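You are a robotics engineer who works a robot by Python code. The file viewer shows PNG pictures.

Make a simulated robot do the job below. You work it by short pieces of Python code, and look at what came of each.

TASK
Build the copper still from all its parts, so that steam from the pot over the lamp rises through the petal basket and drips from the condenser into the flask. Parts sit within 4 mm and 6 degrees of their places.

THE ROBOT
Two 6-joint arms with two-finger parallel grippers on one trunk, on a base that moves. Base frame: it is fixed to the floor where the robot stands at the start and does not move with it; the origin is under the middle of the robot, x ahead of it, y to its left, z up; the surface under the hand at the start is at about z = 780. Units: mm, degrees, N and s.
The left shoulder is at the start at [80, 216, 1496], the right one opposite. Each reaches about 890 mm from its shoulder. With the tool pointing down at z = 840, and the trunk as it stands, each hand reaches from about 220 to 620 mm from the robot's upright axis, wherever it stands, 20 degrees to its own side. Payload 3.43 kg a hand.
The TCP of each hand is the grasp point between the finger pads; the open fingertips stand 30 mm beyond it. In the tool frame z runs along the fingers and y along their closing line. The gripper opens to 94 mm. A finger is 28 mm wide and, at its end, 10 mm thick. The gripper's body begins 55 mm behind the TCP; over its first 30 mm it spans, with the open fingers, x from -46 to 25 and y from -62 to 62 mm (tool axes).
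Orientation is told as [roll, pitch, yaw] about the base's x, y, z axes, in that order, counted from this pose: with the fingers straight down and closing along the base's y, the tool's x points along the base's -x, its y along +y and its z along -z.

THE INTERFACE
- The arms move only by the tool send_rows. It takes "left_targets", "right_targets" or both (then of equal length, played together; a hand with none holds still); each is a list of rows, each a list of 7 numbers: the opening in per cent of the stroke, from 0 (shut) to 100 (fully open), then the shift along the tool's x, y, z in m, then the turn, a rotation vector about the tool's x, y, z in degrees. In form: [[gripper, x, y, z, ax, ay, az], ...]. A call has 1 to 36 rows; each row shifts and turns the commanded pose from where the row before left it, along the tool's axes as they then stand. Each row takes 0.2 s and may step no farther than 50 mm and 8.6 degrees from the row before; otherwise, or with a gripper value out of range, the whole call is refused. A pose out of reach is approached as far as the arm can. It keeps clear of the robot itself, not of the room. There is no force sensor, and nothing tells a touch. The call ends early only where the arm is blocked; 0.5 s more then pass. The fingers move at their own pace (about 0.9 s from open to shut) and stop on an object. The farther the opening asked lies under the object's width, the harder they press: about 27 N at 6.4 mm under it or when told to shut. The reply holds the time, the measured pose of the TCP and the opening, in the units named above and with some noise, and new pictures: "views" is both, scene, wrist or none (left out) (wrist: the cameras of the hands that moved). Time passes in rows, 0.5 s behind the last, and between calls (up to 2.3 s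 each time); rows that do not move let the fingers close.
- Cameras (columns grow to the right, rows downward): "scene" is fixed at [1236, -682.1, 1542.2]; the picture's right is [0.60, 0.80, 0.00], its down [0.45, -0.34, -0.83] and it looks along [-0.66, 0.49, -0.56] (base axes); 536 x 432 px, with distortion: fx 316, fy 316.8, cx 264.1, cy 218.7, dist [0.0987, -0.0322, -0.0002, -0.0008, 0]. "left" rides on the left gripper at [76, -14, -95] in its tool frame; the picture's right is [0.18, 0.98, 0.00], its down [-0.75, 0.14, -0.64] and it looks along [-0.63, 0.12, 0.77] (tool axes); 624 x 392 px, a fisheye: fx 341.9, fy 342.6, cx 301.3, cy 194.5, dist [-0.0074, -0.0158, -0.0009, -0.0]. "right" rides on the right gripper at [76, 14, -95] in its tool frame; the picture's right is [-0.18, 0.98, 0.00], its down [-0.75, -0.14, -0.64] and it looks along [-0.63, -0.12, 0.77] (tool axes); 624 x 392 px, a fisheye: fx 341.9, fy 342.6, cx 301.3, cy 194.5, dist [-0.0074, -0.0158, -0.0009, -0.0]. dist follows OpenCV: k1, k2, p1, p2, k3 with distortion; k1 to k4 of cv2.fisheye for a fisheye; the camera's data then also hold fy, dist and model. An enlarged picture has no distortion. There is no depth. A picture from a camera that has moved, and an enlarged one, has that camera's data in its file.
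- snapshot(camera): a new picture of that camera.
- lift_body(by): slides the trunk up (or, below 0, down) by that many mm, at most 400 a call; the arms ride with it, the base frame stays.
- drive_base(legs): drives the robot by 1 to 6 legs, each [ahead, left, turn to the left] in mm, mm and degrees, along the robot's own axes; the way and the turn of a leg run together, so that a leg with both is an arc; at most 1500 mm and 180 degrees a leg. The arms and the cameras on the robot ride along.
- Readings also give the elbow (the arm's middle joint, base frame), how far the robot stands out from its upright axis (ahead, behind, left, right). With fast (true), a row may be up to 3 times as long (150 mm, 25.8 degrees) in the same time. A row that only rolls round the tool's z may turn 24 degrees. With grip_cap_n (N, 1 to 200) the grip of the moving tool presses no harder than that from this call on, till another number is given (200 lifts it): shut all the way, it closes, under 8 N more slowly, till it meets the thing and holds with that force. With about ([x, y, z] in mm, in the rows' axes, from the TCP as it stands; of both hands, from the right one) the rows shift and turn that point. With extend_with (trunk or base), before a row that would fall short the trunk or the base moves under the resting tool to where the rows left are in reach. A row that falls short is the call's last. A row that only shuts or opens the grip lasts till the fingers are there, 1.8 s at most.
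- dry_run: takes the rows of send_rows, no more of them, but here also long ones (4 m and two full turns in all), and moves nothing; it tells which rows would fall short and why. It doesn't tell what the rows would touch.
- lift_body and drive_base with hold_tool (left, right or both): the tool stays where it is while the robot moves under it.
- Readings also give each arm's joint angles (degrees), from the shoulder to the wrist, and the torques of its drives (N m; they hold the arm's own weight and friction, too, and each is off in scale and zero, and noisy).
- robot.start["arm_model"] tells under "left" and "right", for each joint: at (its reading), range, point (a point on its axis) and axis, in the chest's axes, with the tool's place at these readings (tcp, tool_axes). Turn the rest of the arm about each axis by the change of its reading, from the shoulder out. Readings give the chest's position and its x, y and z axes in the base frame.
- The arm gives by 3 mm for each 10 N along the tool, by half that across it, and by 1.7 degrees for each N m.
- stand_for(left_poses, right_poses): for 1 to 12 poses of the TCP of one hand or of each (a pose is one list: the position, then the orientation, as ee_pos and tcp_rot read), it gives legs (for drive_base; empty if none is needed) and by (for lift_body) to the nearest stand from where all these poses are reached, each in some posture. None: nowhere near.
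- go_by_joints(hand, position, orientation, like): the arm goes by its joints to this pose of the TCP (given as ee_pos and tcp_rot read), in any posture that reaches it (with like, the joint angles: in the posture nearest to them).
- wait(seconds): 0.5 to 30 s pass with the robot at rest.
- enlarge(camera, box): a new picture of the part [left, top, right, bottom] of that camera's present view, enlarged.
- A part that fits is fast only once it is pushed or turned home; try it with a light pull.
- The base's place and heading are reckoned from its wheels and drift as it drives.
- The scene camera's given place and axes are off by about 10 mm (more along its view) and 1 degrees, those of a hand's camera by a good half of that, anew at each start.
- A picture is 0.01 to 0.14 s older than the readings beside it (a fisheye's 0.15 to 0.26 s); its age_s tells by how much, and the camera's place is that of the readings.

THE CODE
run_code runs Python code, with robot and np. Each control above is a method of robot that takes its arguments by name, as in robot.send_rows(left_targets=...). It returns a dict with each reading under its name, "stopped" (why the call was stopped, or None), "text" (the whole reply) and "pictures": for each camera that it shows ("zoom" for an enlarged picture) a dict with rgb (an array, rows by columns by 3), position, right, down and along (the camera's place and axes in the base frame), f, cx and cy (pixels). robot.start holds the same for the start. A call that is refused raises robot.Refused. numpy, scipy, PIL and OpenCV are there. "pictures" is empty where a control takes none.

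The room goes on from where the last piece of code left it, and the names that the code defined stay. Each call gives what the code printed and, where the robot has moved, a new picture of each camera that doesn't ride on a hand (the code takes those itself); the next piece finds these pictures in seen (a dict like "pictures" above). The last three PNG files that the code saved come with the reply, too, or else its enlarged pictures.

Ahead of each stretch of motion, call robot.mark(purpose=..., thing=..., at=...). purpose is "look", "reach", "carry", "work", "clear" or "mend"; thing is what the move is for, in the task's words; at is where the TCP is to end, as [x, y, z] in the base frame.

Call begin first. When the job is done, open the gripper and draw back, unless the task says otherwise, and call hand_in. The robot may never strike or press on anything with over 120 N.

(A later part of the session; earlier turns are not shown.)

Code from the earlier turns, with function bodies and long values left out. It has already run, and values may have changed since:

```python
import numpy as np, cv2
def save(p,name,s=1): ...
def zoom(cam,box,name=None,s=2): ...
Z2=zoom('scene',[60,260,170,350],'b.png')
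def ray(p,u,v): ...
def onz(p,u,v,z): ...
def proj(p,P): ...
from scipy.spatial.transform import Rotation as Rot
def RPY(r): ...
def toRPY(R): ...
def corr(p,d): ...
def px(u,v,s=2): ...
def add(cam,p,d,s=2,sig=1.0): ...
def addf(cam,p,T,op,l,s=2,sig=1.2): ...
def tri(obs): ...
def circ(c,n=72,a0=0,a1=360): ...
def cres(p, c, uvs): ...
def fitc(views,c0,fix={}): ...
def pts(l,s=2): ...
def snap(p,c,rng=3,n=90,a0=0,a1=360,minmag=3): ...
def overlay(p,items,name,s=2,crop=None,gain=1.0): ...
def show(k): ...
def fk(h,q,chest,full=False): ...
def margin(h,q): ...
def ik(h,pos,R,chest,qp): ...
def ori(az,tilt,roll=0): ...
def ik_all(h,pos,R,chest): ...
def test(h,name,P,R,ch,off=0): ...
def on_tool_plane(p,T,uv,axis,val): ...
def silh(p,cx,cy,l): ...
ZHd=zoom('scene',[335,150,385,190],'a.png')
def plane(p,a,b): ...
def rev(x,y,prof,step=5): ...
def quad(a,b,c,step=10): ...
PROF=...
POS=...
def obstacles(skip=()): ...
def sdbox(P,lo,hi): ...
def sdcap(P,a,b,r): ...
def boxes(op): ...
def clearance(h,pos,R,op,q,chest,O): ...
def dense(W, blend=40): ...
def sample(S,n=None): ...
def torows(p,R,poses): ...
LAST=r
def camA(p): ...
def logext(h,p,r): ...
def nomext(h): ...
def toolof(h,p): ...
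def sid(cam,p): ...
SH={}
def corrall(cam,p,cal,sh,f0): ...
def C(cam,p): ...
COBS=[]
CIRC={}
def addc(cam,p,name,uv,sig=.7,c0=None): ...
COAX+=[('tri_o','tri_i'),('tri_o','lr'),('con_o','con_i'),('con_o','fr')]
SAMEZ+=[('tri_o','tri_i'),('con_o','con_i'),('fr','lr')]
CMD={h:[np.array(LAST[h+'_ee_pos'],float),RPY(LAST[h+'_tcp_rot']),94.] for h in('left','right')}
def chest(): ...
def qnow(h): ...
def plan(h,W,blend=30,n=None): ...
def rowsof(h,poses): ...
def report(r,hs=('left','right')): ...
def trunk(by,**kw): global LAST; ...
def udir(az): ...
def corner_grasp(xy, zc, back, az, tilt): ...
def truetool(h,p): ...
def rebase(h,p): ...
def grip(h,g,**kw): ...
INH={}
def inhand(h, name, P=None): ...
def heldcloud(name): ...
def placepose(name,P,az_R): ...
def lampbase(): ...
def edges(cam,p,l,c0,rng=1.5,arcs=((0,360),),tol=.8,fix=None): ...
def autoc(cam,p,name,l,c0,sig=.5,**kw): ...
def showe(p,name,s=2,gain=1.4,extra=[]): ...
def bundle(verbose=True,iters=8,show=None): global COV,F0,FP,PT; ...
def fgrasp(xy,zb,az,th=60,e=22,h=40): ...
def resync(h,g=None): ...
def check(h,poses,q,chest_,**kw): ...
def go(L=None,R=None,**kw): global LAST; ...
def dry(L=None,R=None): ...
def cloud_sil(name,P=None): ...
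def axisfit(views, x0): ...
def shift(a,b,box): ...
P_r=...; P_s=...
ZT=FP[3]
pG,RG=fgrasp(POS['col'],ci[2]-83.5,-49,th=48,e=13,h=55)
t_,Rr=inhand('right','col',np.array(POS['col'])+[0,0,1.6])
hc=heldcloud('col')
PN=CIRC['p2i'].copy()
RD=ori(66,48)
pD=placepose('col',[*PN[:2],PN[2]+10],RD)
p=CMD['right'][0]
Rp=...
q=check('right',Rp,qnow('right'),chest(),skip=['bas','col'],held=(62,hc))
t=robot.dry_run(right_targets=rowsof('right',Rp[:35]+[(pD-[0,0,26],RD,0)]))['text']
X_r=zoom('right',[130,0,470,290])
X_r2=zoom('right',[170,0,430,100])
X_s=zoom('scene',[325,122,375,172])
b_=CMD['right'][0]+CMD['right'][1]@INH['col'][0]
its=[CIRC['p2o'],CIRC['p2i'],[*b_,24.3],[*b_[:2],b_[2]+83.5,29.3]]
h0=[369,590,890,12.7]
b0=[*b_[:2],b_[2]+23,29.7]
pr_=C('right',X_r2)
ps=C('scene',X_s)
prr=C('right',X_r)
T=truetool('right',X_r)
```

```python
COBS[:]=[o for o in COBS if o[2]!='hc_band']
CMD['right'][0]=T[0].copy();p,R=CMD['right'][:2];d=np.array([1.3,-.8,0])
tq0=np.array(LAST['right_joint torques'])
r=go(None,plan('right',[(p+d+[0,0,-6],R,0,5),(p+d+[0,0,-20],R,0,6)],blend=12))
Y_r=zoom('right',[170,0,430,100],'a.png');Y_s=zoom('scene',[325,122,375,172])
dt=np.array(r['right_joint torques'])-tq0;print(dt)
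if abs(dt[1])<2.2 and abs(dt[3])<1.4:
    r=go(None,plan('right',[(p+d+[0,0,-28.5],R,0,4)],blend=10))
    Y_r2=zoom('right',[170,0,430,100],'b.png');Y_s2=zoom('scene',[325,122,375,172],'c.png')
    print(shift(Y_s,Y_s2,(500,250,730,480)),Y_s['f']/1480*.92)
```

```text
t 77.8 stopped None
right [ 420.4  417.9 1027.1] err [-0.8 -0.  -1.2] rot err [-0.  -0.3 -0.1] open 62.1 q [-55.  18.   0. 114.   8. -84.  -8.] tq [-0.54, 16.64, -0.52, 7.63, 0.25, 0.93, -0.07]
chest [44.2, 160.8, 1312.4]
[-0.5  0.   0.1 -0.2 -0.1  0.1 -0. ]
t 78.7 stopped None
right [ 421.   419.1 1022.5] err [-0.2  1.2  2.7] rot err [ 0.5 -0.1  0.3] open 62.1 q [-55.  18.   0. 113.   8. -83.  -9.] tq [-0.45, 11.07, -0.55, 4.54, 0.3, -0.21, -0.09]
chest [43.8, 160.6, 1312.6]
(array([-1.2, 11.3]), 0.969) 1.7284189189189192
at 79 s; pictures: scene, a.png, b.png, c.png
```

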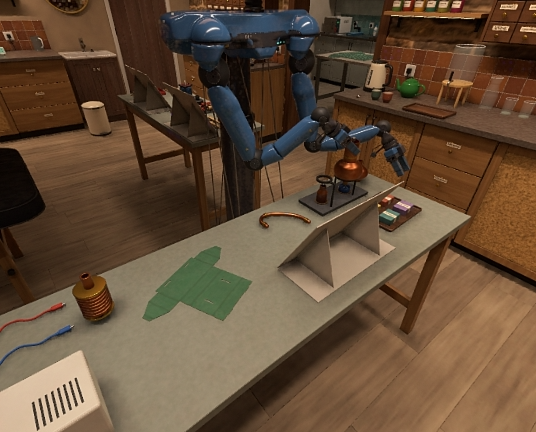

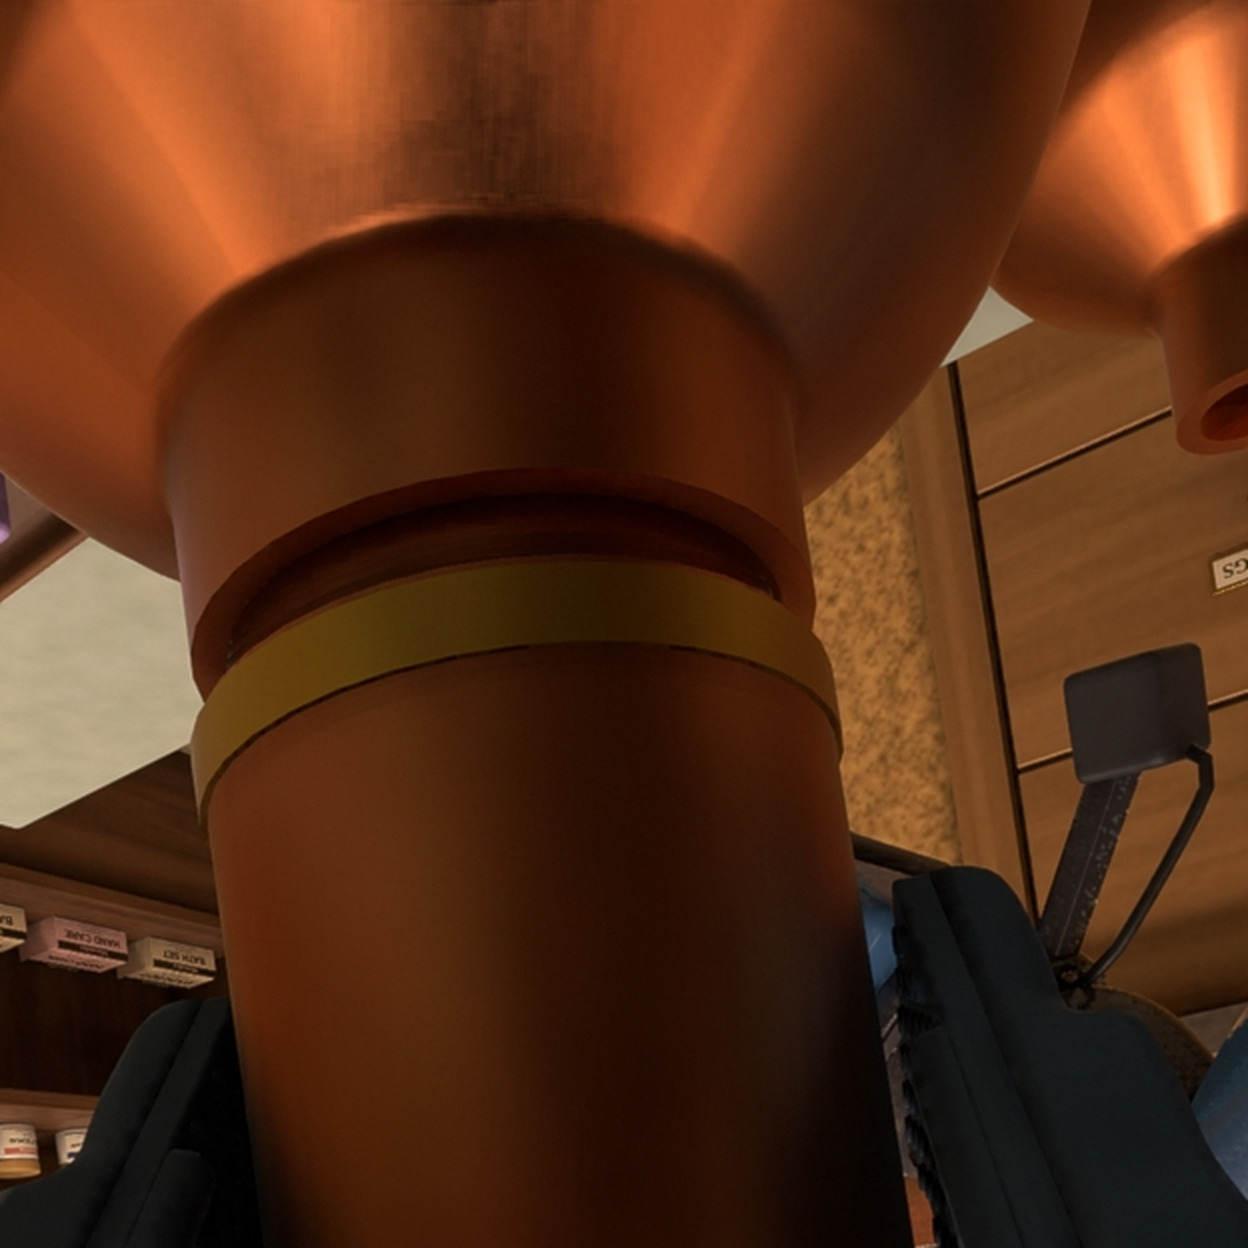

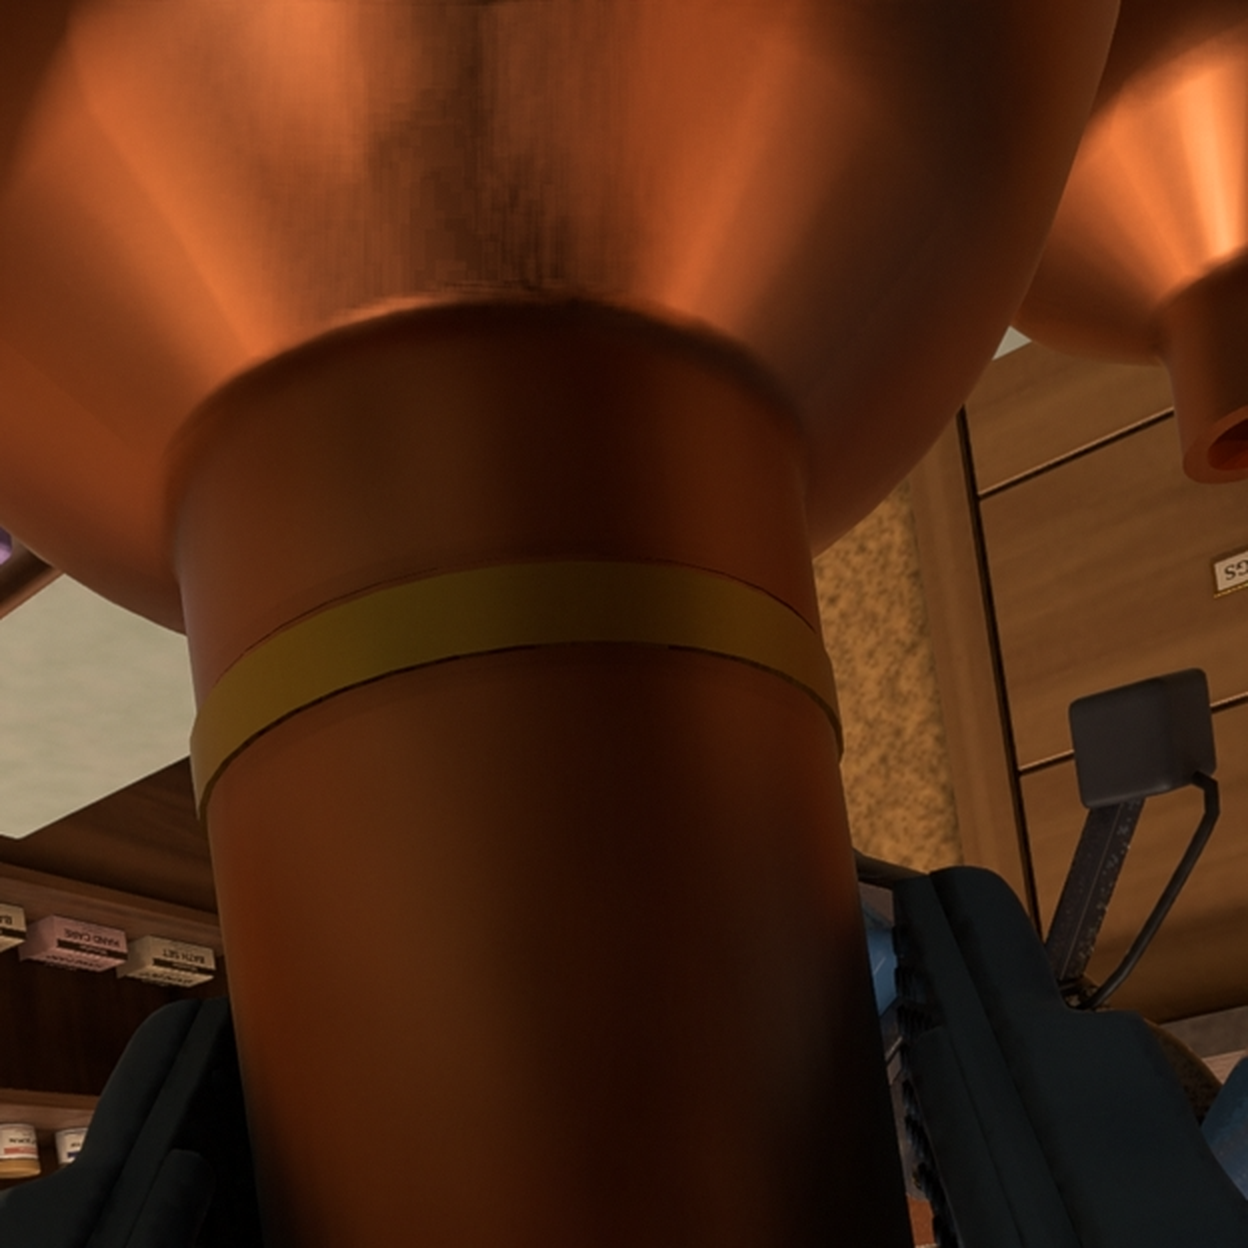

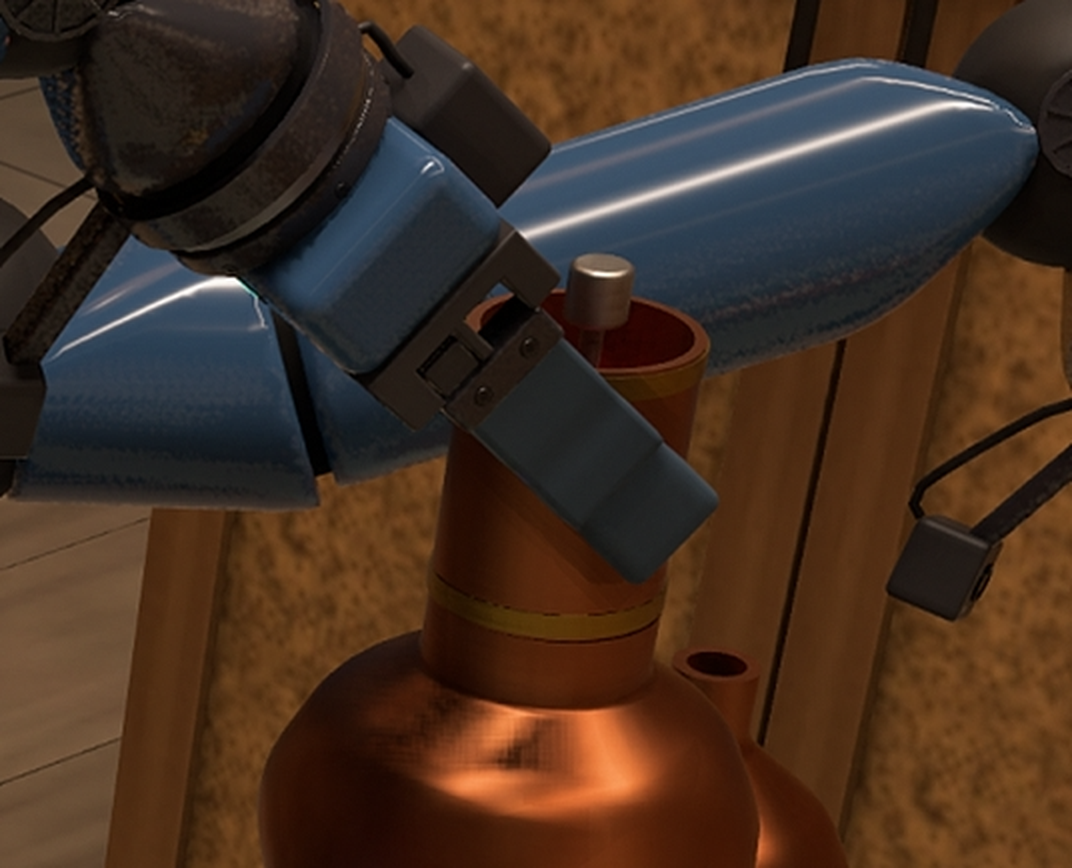

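```python
POS['col']=[*CIRC['p2i'][:2],972.7-13.5];POS['bas']=[*CIRC['p2i'][:2],972.7+2];POS['head']=[*CIRC['head_o'][:2],ZT]
PROF['head']=[(25,0),(25,14),(30,16),(47,45),(43,62),(14,86),(12.5,108.5),(8,108.5)]
z2=C('scene',Z2);pp=C('right',P_r)
ca=axisfit([(pp,[((524,1000),(588,995)),((440,915),(646,893))]),(z2,[((200,180),(300,153))])],None);print(ca)
cs=fitc([(z2,pts([(197,163),(262,120),(296,140),(232,183)]))],[*ca,929,12],{0:ca[0]})[0];print(cs,silh(pp,*ca,[(557,1018)]))
print(fitc([(z2,pts([(135,295),(350,154),(440,220),(240,360),(370,313)]))],[*ca,889,39],{0:ca[0]})[0])
POS['con']=[*ca,ZT]
pK,RK=corner_grasp(ca,893,8,-61,45);preK=pK-RK[:,2]*42+[0,0,6]
robot.mark(purpose='clear',thing='column',at=(CMD['right'][0]-CMD['right'][1][:,2]*70).round().tolist())
r=grip('right',84)
p,R=CMD['right'][:2]
W=[(p-R[:,2]*45+[2,-14,-6],R,84,20),(np.array([480,220,1045.]),ori(48,46),70,36),(np.array([530,-60,1020.]),ori(0,45),60,42),(np.array([470,-440,985.]),ori(-48,45),52,42),(preK,RK,48,34)]
Rp=plan('right',W,blend=26)
q=check('right',Rp,qnow('right'),chest());check('right',[(pK,RK,46)],q,chest())
t=robot.dry_run(right_targets=rowsof('right',Rp+[(pK,RK,46)]))['text'];print(t,len(Rp))
```

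```text
[ 459.4 -677.2]
[ 459.4 -676.6  929.1   12.5] [(0.1, 929.5)]
[ 459.4 -676.6  888.9   39.6]
t 79.6 stopped None
right [ 420.6  418.5 1017.7] err [-0.6  0.6 -2.1] rot err [ 0.1 -0.4  0. ] open 84.0 q [-55.  17.   0. 113.   8. -83.  -9.] tq [-0.62, 15.81, -0.49, 6.85, 0.17, 0.57, -0.03]
chest [43.8, 160.5, 1312.4]
right 31 rows; joint margin 4 (12, array([ -9.,  -2.,   0., 143.,   3., -96.,  -3.])) max step 6 end q [ 62.  29.   0.  85.   1. -68.  -1.] 
    {'pot': (24.0, 'tip+', 0), 'col': (9.7, 'tip+', 1), 'bas': (15.7, 'tip+', 1)}
    mast dist (190, 0, 'upper')
right 1 rows; joint margin 45 (0, array([ 62.,  32.,   0.,  72.,   1., -59.,  -1.])) max step 13 end q [ 62.  32.   0.  72.   1. -59.  -1.] 
    {'con': (5.1, 'tip+', 0)}
    mast dist (230, 0, 'upper')
every row is in reach 31
at 80 s; pictures: scene
```

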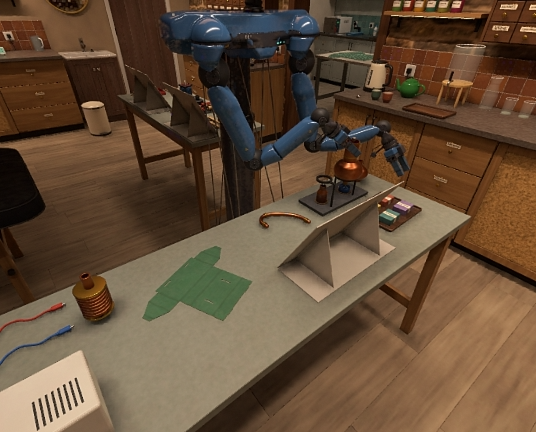

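```python
W[0]=(p-R[:,2]*50+[-4,-10,-6],R,84,20)
Rp=plan('right',W,blend=26);check('right',Rp,qnow('right'),chest())
robot.mark(purpose='reach',thing='condenser',at=pK.round().tolist())
r=go(None,Rp)
AA_r=zoom('right',[130,0,470,200]);AA_s=zoom('scene',[325,125,380,185],'b.png')
PROF['con']=[(24.5,0),(24.5,14),(40,14),(39.6,109.5),(12.5,109.5),(12.5,149.6),(8.4,149.6)]
overlay(C('right',AA_r),cloud_sil('con'),'a.png',gain=1.3)
```

```text
right 31 rows; joint margin 4 (12, array([-10.,  -2.,   0., 143.,   4., -96.,  -3.])) max step 7 end q [ 62.  29.   0.  85.   1. -68.  -1.] 
    {'pot': (24.6, 'tip-', 0), 'col': (11.5, 'tip-', 0), 'bas': (16.4, 'tip-', 0)}
    mast dist (190, 0, 'upper')
t 86.9 stopped None
right [ 436.9 -633.1  953.7] err [ 1.3  1.1 -5.9] rot err [ 0.4 -0.3  0.2] open 49.1 q [ 62.  28.   0.  84.   1. -68.  -1.] tq [-0.96, 19.36, -0.59, 7.95, 0.05, 0.68, 0.03]
chest [44.0, 160.5, 1312.4]
at 87 s; pictures: scene, b.png, a.png
```

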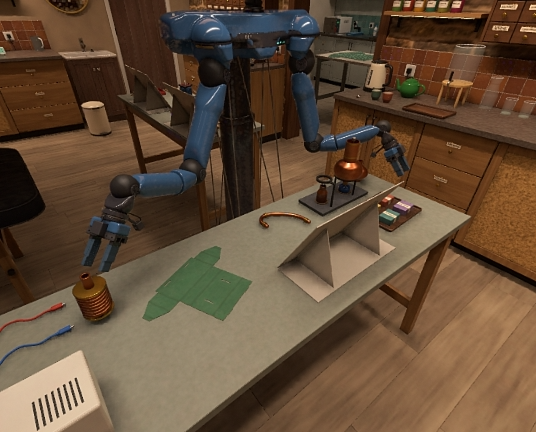

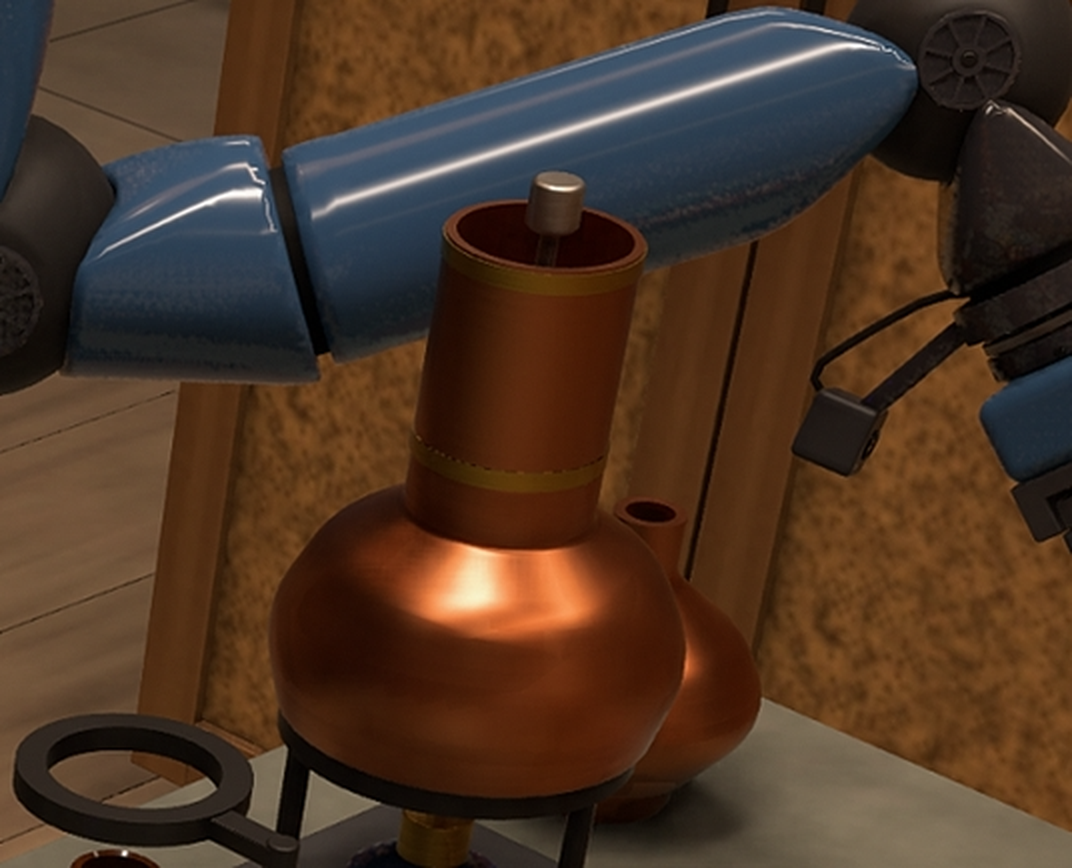

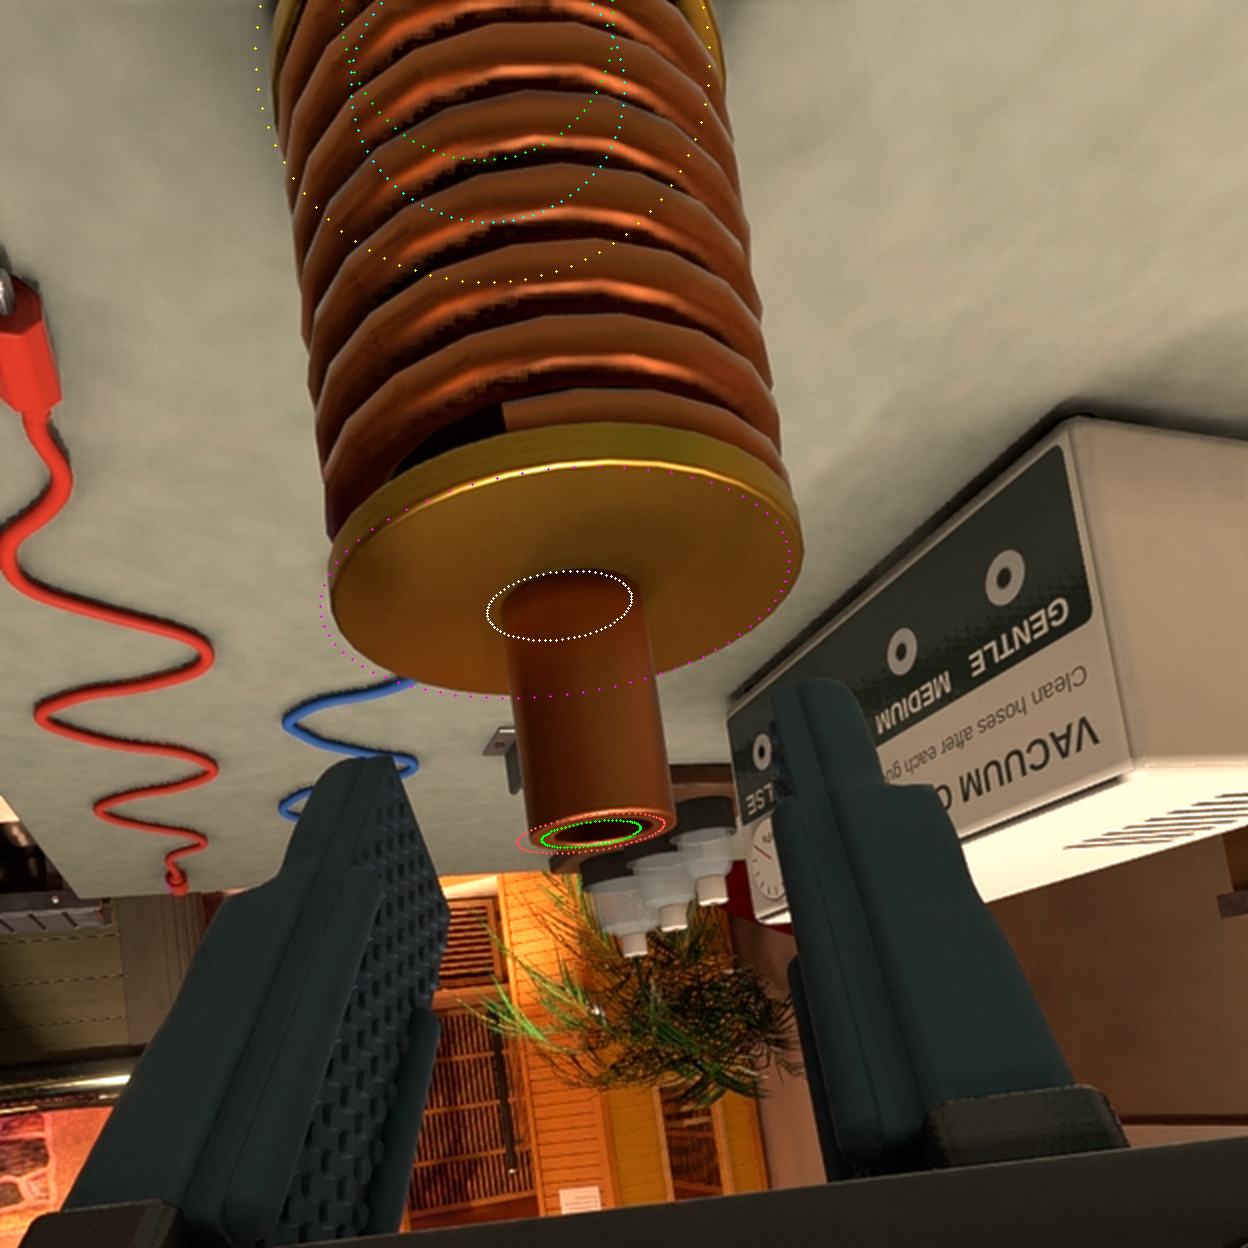

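```python
k0=[*ca,889,39.6];k1=[*ca,929,12.5]
autoc('right',AA_r,'k_top',[(332,600),(380,668),(490,692),(680,668),(770,610),(801,555)],k0,sig=.8,arcs=((-140,-80),(-35,20)))
autoc('scene',Z2,'k_top',[(135,295),(165,235),(350,154),(410,170),(440,220)],k0,sig=.6,arcs=((90,160),(200,270)))
autoc('right',AA_r,'k_so',[(528,836),(590,809),(677,818),(600,847)],k1,sig=.8,rng=1)
autoc('scene',Z2,'k_so',[(197,163),(262,120),(296,140),(232,183)],k1,sig=.6,rng=1)
COAX.append(('k_top','k_so'))
bundle(False,show=['k_top','k_so']);print(SH[sid('right',AA_r)])
T=truetool('right',AA_r);print(T[0],T[0]-CMD['right'][0],np.degrees(Rot.from_matrix(T[1]@CMD['right'][1].T).as_rotvec()))
CMD['right'][0]=T[0].copy();CMD['right'][1]=T[1].copy()
kt=CIRC['k_top'];POS['con']=[kt[0],kt[1],CIRC['k_so'][2]-149.6]
pK,RK=corner_grasp(kt,kt[2]+3.5,8,-61,45)
Rp=plan('right',[(pK,RK,44,13)],blend=20);check('right',Rp,qnow('right'),chest())
r=go(None,Rp)
AB_r0=zoom('right',[130,0,470,200]);overlay(C('right',AB_r0),cloud_sil('con'),'a.png',gain=1.3)
r=grip('right',0)
AB_r=zoom('right',[130,0,470,200],'b.png');AB_s=zoom('scene',[62,252,132,330],'c.png')
```

```text
right k_top [ 460.7 -674.8  889.    39.2] 17
scene k_top [ 459.9 -676.9  889.    39.9] 22
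right k_so [ 459.8 -672.5  929.    12.2] 33
scene k_so [ 459.2 -676.9  929.    12.6] 56
{'scene': array([-0.28,  1.07,  0.04,  0.94, -2.12, -6.85]), 'left': array([-0.98, -0.04,  0.23,  1.94, -3.84, -2.75]), 'right': array([-0.39,  0.31,  0.02,  4.12,  0.07,  7.36])} FP [ 13.7   30.04   0.89 779.31 798.37] F0 [ 0.3  -0.57  0.06]
big []
k_so [ 460.5 -677.   929.2   12.6] [0.9 0.7 0.8 0.1]
k_top [ 460.6 -677.   889.2   39.8] [0.9 0.7 0.9 0.2]
[-0.  -0.   0.  -0.7  1.3 -0.3]
[ 438.6 -631.8  955.2] [ 3.   2.3 -4.4] [ 0.4 -0.3  0.1]
right 5 rows; joint margin 45 (4, array([ 62.,  32.,   0.,  72.,   1., -59.,  -1.])) max step 3 end q [ 62.  32.   0.  72.   1. -59.  -1.] 
    {'con': (3.6, 'tip+', 4)}
    mast dist (230, 4, 'upper')
t 88.3 stopped None
right [ 450.5 -661.7  922.4] err [-0.6 -1.8 -1.2] rot err [-0.1  0.4 -0. ] open 45.1 q [ 62.  32.   0.  72.   1. -59.  -1.] tq [-0.53, 20.67, -0.54, 8.31, 0.09, 0.54, -0.03]
chest [44.1, 160.4, 1312.4]
t 89.5 stopped None
right [ 450.6 -661.7  922. ] err [-0.5 -1.8 -1.6] rot err [-0.   0.1  0.2] open 25.5 q [ 62.  32.   0.  72.   1. -59.  -1.] tq [-0.85, 20.37, -0.57, 7.89, -0.01, 0.52, -0.08]
chest [43.9, 160.5, 1312.5]
at 90 s; pictures: scene, a.png, b.png, c.png
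```

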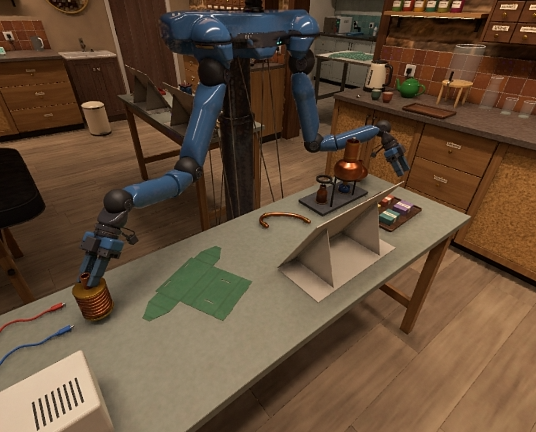

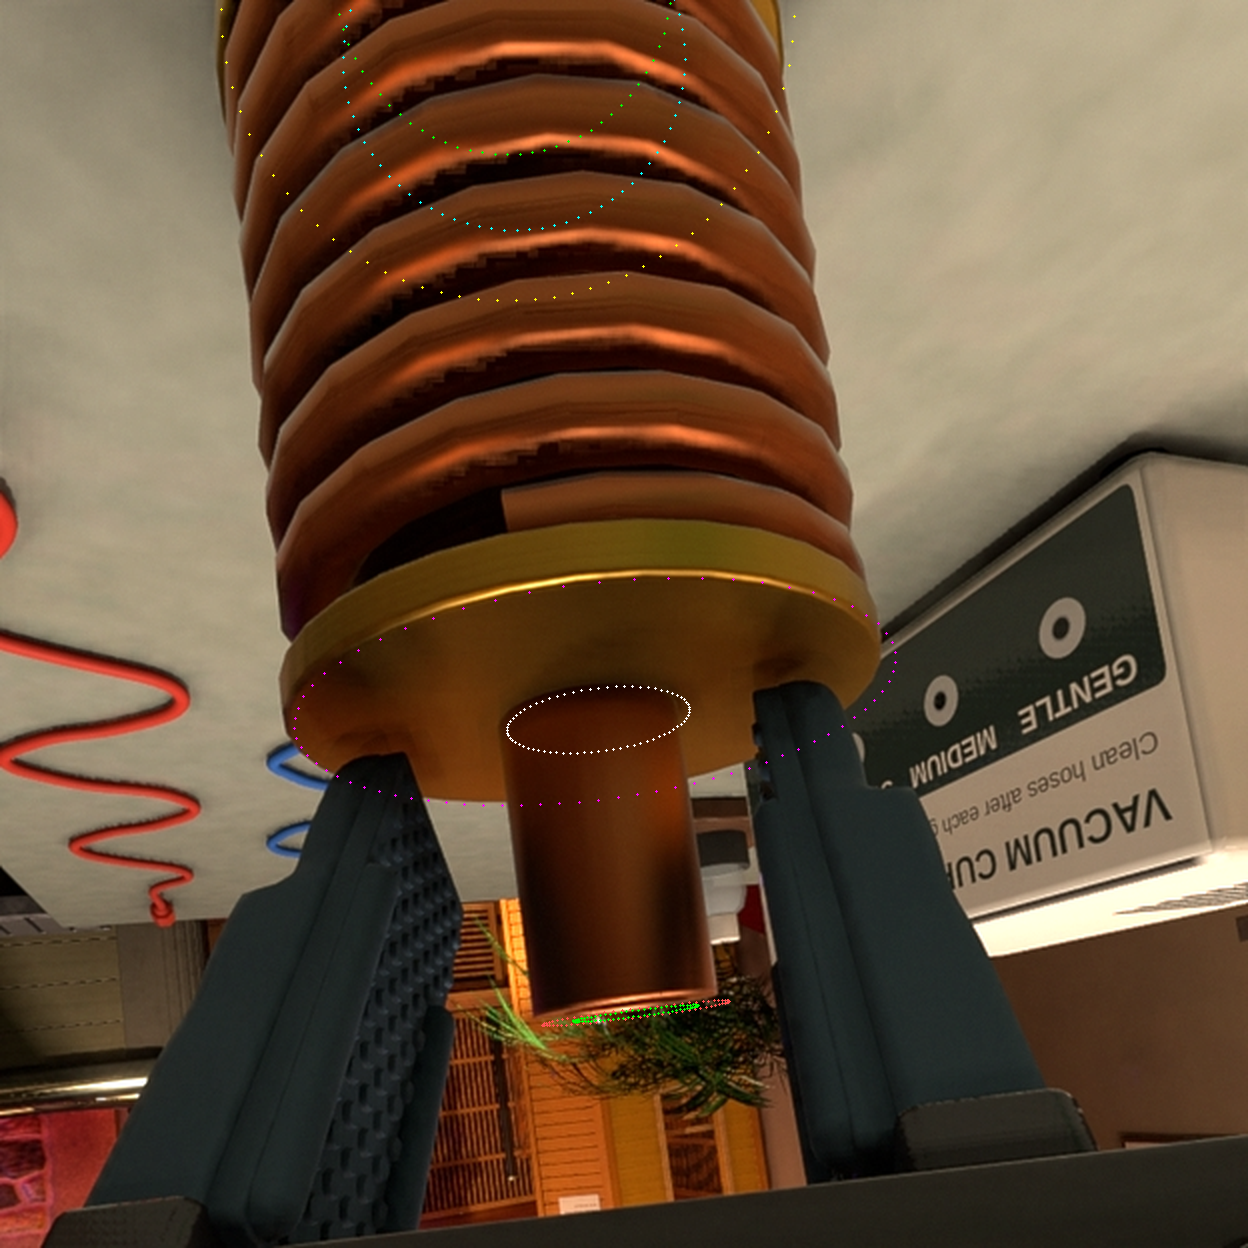

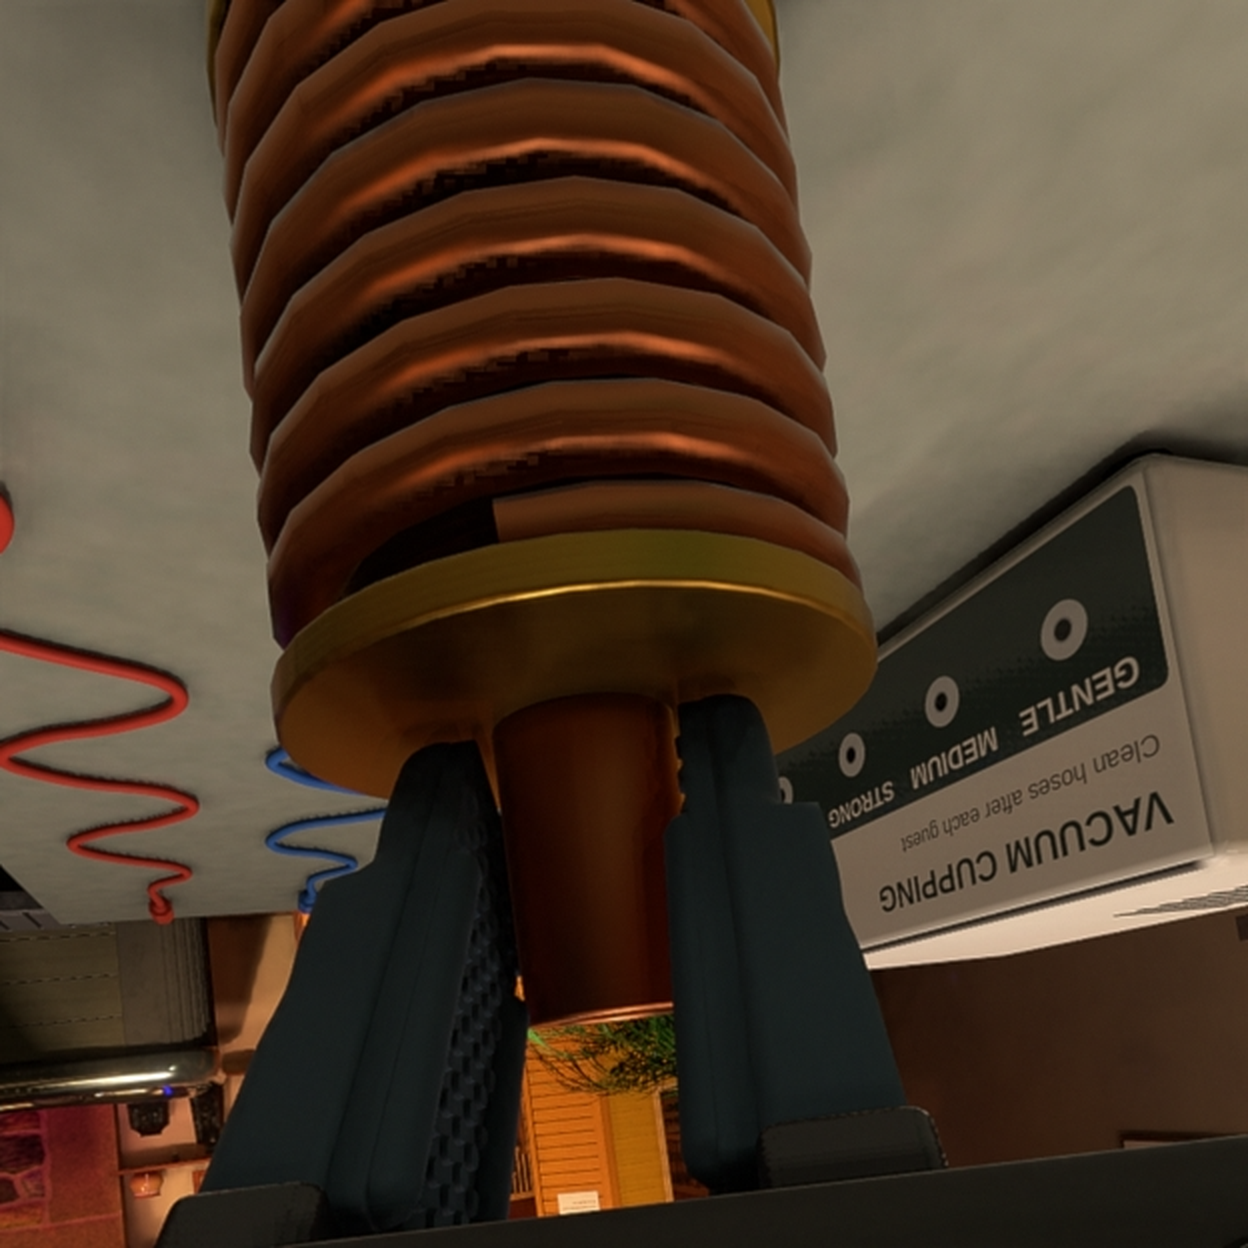

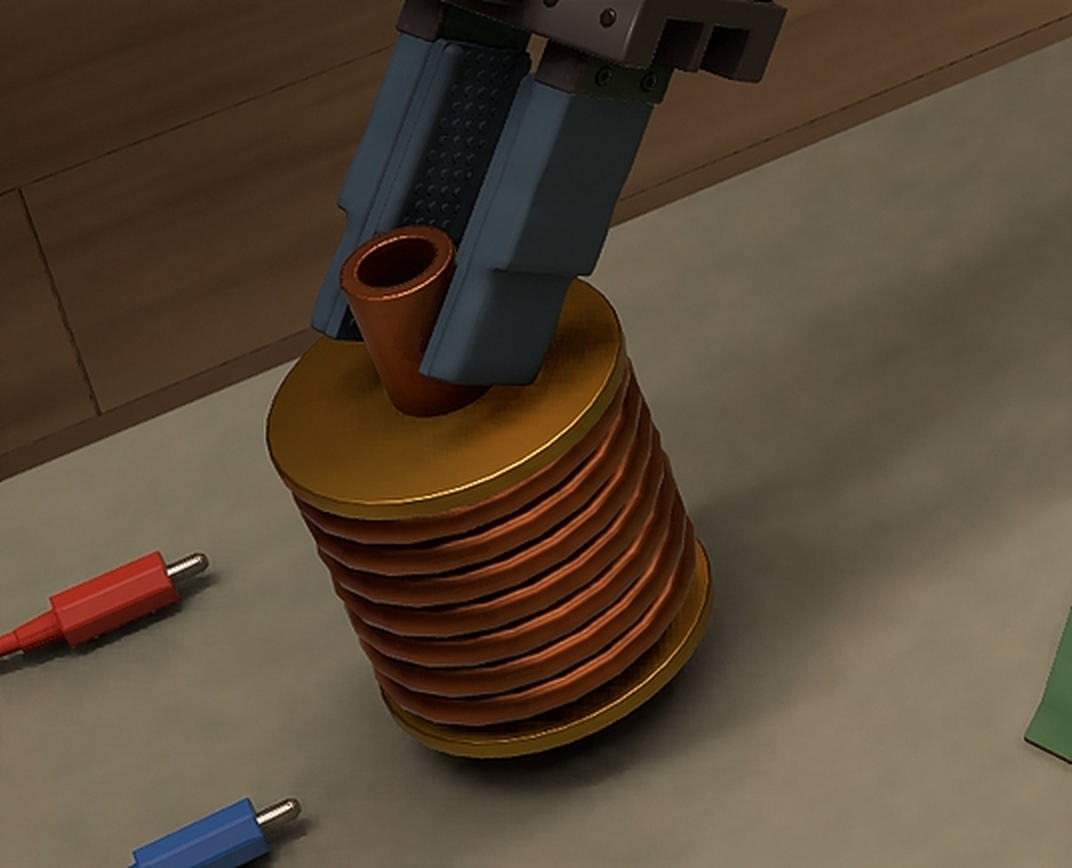

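```python
t_,Rr=inhand('right','con',np.array(POS['con'])+[0,0,1]);INH['con']=(t_*[1,0,1],Rr);hc=heldcloud('con')
CR=CIRC['con_o'][:2].copy();RE=ori(55,45);pE=placepose('con',[*CR,CIRC['con_o'][2]+10],RE)
robot.mark(purpose='carry',thing='condenser',at=(pE-[0,0,24]).round().tolist())
r=trunk(185)
AC_r=zoom('right',[130,0,470,200]);print('slip',shift(AB_r,AC_r,(300,250,800,600)))
W=[(np.array([520,-300,1100.]),ori(-25,45),0,42),(np.array([505,80,1092.]),ori(24,45),0,42),(pE+[6,-25,18],ori(52,45),0,34),(pE+[0,0,10],RE,0,16),(pE,RE,0,8)]
Rp=plan('right',W,blend=26)
q=check('right',Rp,qnow('right'),chest(),skip=['con'],held=(25,hc))
check('right',[(pE-[0,0,25],RE,46)],q,chest(),skip=['con'])
t=robot.dry_run(right_targets=rowsof('right',Rp+[(pE-[0,0,26],RE,0)]))['text'];print(t,len(Rp))
if t.startswith('every row'):
    r=go(None,Rp)
    AD_r=zoom('right',[130,0,470,200]);AD_r2=zoom('right',[60,0,540,30]);AD_s=zoom('scene',[295,135,355,200])
    print('slip',shift(AB_r,AD_r,(300,250,800,600)))
    b_=CMD['right'][0]+CMD['right'][1]@INH['con'][0]
    its=[CIRC['con_o'],CIRC['con_i'],[*b_,24],[*b_[:2],b_[2]+14,40],[*b_[:2],b_[2]+109.6,39.8]]
    overlay(C('right',AD_r2),its,'a.png',gain=1.5);overlay(C('scene',AD_s),its,'b.png',gain=1.5)
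```

```text
t 92.3 stopped None
left [ 530.9  688.8 1068.7] err [ 0.9 -1.2 -1.3] rot err [-0.1 -0.1  0. ] open 60.8 q [ 46.   8.   0. 103.  22. -78. -32.] tq [-0.54, 11.44, 0.1, 5.96, 0.37, 0.76, -0.18]
right [ 449.4 -661.3 1105.4] err [-1.7 -1.4 -3.2] rot err [0.1 0.2 0.1] open 25.5 q [ 62.  32.   0.  72.   1. -59.  -1.] tq [-0.83, 24.99, -0.58, 10.67, 0.08, 1.14, 0.0]
chest [44.2, 159.3, 1495.5]
slip (array([ 0.1, -0. ]), 0.965)
right 28 rows; joint margin 16 (15, array([  2., -15.,   0., 131.,   7., -71.,  -9.])) max step 8 end q [-43. -10.   0. 121.   9. -67. -12.] 
    {'held-cring': (10.6, '', 27)}
    mast dist (206, 13, 'fore')
right 1 rows; joint margin 30 (0, array([-43., -10.,   0., 117.,  10., -62., -13.])) max step 5 end q [-43. -10.   0. 117.  10. -62. -13.] 
    {}
    mast dist (212, 0, 'fore')
every row is in reach 28
t 98.8 stopped None
right [ 413.7  256.1 1062.7] err [-2.9 -1.  -4.2] rot err [-0.4  0.2  0.1] open 25.5 q [-43. -10.   0. 120.   9. -67. -12.] tq [-0.99, 8.89, -0.61, 10.42, 0.41, 1.12, 0.01]
chest [44.7, 160.4, 1496.5]
slip (array([3.7, 0.5]), 0.55)
at 99 s; pictures: scene, a.png, b.png
```

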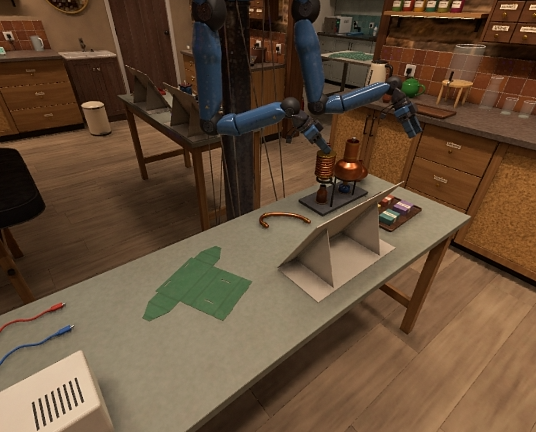

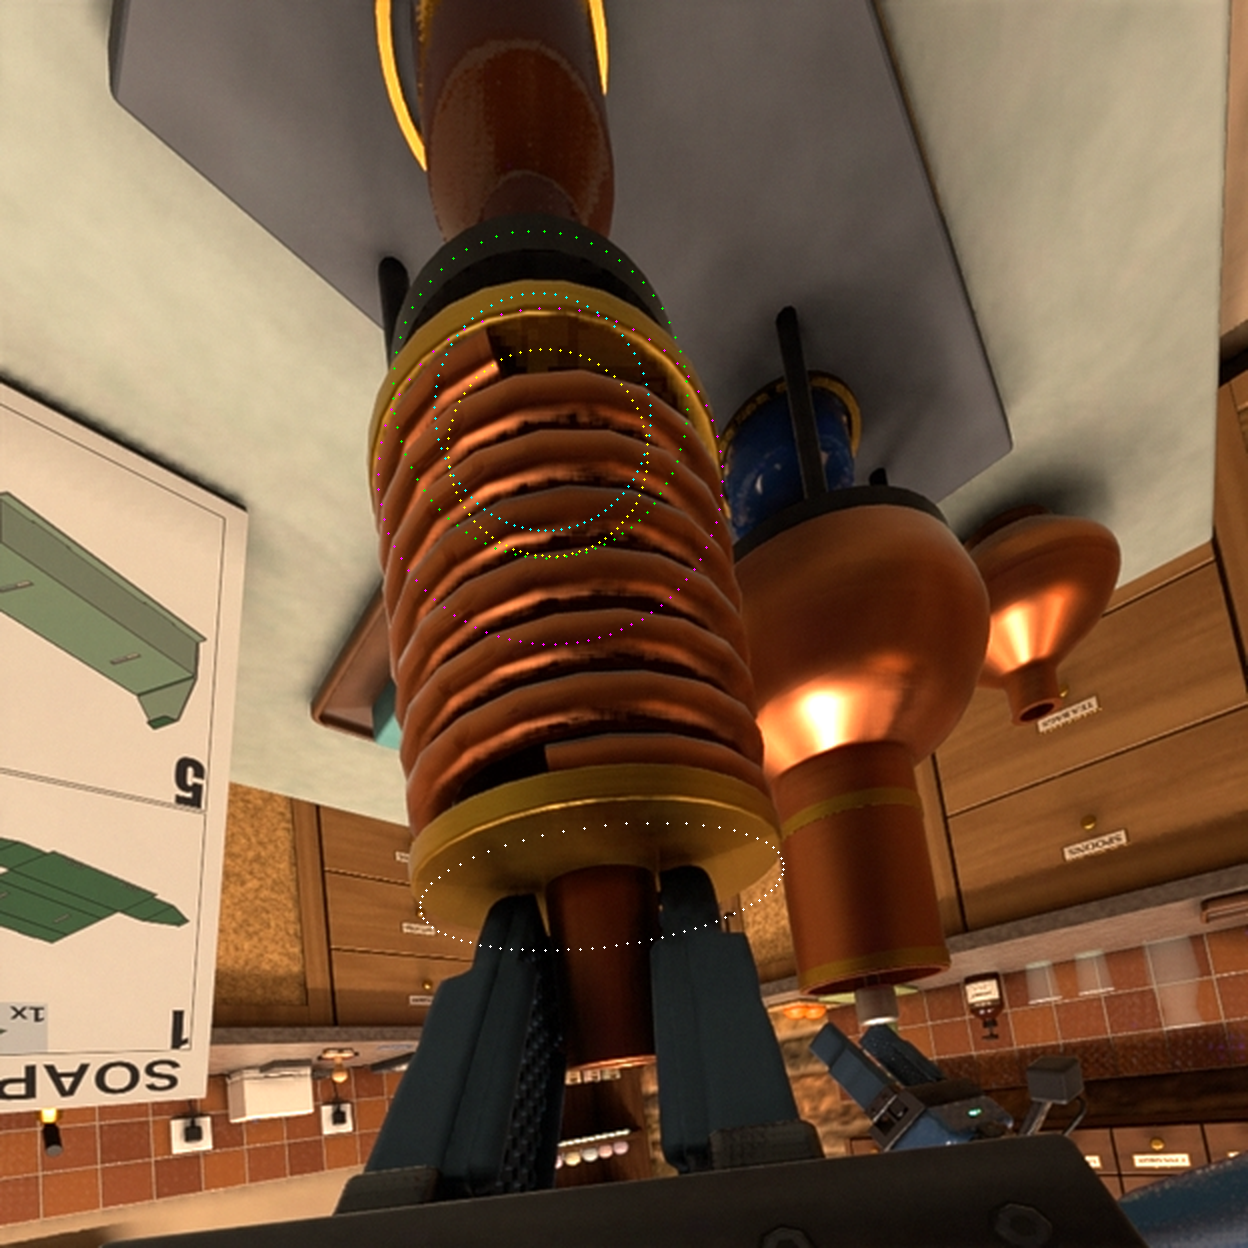

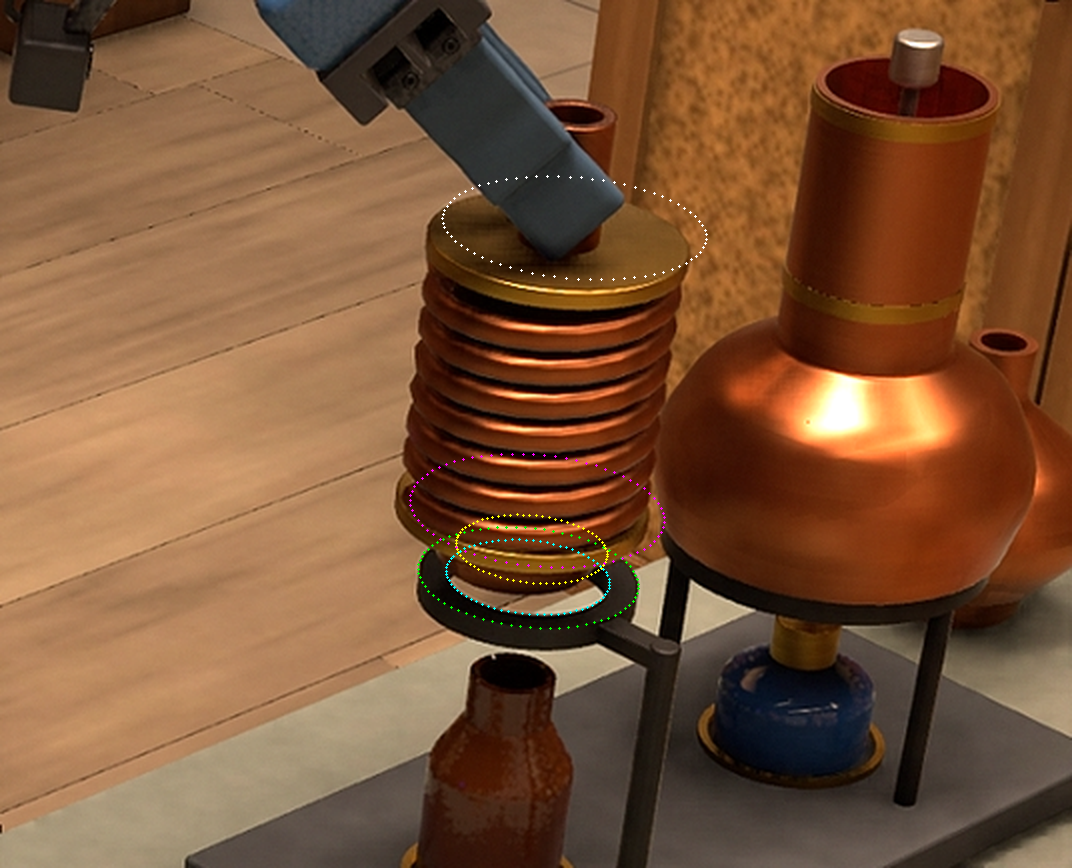

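```python
add('right',AD_r2,dict(p2=(115,98),p4=(1012,446)),sig=1)
autoc('right',AD_r2,'head_o',[(1012,719),(1030,701),(1060,703),(1040,722)],CIRC['head_o'],sig=.8,rng=1)
autoc('right',AD_r2,'con_b',[(410,285),(460,235),(540,215),(610,238),(655,290)],[*CR,906,35],sig=.7,arcs=((170,300),))
autoc('scene',AD_s,'con_b',[(417,595),(450,630),(540,649),(590,643)],[*CR,906,35],sig=.6,arcs=((-125,-40),),rng=1)
COAX.append(('con_o','con_b'))
q0=[424,270,1031,39.8]
autoc('right',AD_r,'hk_top',[(280,720),(300,760),(380,797),(780,750),(850,705),(876,660)],q0,sig=.8,arcs=((-25,20),(90,135)))
autoc('scene',AD_s,'hk_top',[(427,235),(445,207),(475,194),(640,205),(689,248)],q0,sig=.6,arcs=((40,85),(170,215)),rng=1)
q1=[424,270,935,39.8]
autoc('right',AD_r2,'hk_bot',[(372,430),(410,335),(480,290),(545,279),(620,300),(690,370)],q1,sig=.7,arcs=((160,310),))
autoc('scene',AD_s,'hk_bot',[(396,510),(430,550),(520,573),(590,568),(640,545)],q1,sig=.6,arcs=((-130,10),),rng=1)
bundle(False,show=['con_o','con_b','hk_top','hk_bot','head_o']);print(SH[sid('right',AD_r)])
pr_=C('right',AD_r2);ps=C('scene',AD_s)
print('ring',axisfit([(pr_,[((410,285),(655,290))]),(ps,[((417,583),(637,600))])],None))
print('top fl',axisfit([(pr_,[((410,865),(780,825))]),(ps,[((426,243),(689,258))])],None))
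print('spigot bottom',fitc([(ps,pts([(465,578),(490,587),(530,592),(570,586)]))],[424,270,920,23],{0:CIRC['hk_bot'][0],1:CIRC['hk_bot'][1]}))
T=truetool('right',AD_r);print(T[0],T[0]-CMD['right'][0],np.degrees(Rot.from_matrix(T[1]@CMD['right'][1].T).as_rotvec()),T[0]+T[1]@INH['con'][0])
showe(AD_r2,'a.png');showe(AD_s,'b.png');showe(AD_r,'c.png')
```

```text
right head_o [368.8 594.4 887.7  12.3] 41
right con_b [430.1 274.6 906.   35.4] 16
scene con_b [427.8 273.1 906.   34.7] 14
right hk_top [ 424.3  268.3 1031.    38.9] 9
scene hk_top [ 428.4  266.  1031.    39.7] 12
right hk_bot [427.2 271.1 935.   40.1] 21
scene hk_bot [424.  270.5 935.   39.8] 21
{'scene': array([-0.31,  1.05,  0.03,  1.43, -2.87, -7.07]), 'left': array([-0.98, -0.02,  0.21,  1.88, -3.75, -2.81]), 'right': array([-0.4 ,  0.32,  0.04,  4.09,  0.15,  7.08])} FP [ 13.71  29.9    0.91 779.45 798.41] F0 [ 0.32 -0.38  0.06]
big [('sh', 2.6)]
con_b [428.  273.1 906.3  34.7] [0.5 0.4 0.6 0.3]
con_o [428.  273.1 914.1  35. ] [0.5 0.4 0.6 0.1]
head_o [367.8 594.4 887.7  12.5] [0.6 1.  0.7 0.1]
hk_bot [425.1 269.4 936.   39.8] [0.5 0.5 0.6 0.3]
hk_top [ 425.2  269.8 1029.2   39.8] [0.5 0.5 0.6 0.2]
[-0.  -0.   0.1  0.1 -0.9 -1. ]
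ring [426.8 274.8]
top fl [425.1 270.2]
spigot bottom (array([425.1, 269.4, 921.7,  25. ]), 0.1773691539700804)
[ 414.8  255.4 1062.4] [-1.8 -1.7 -4.4] [-0.5  0.1 -0.1] [425.8 270.2 919.3]
at 99 s; pictures: a.png, b.png, c.png
```

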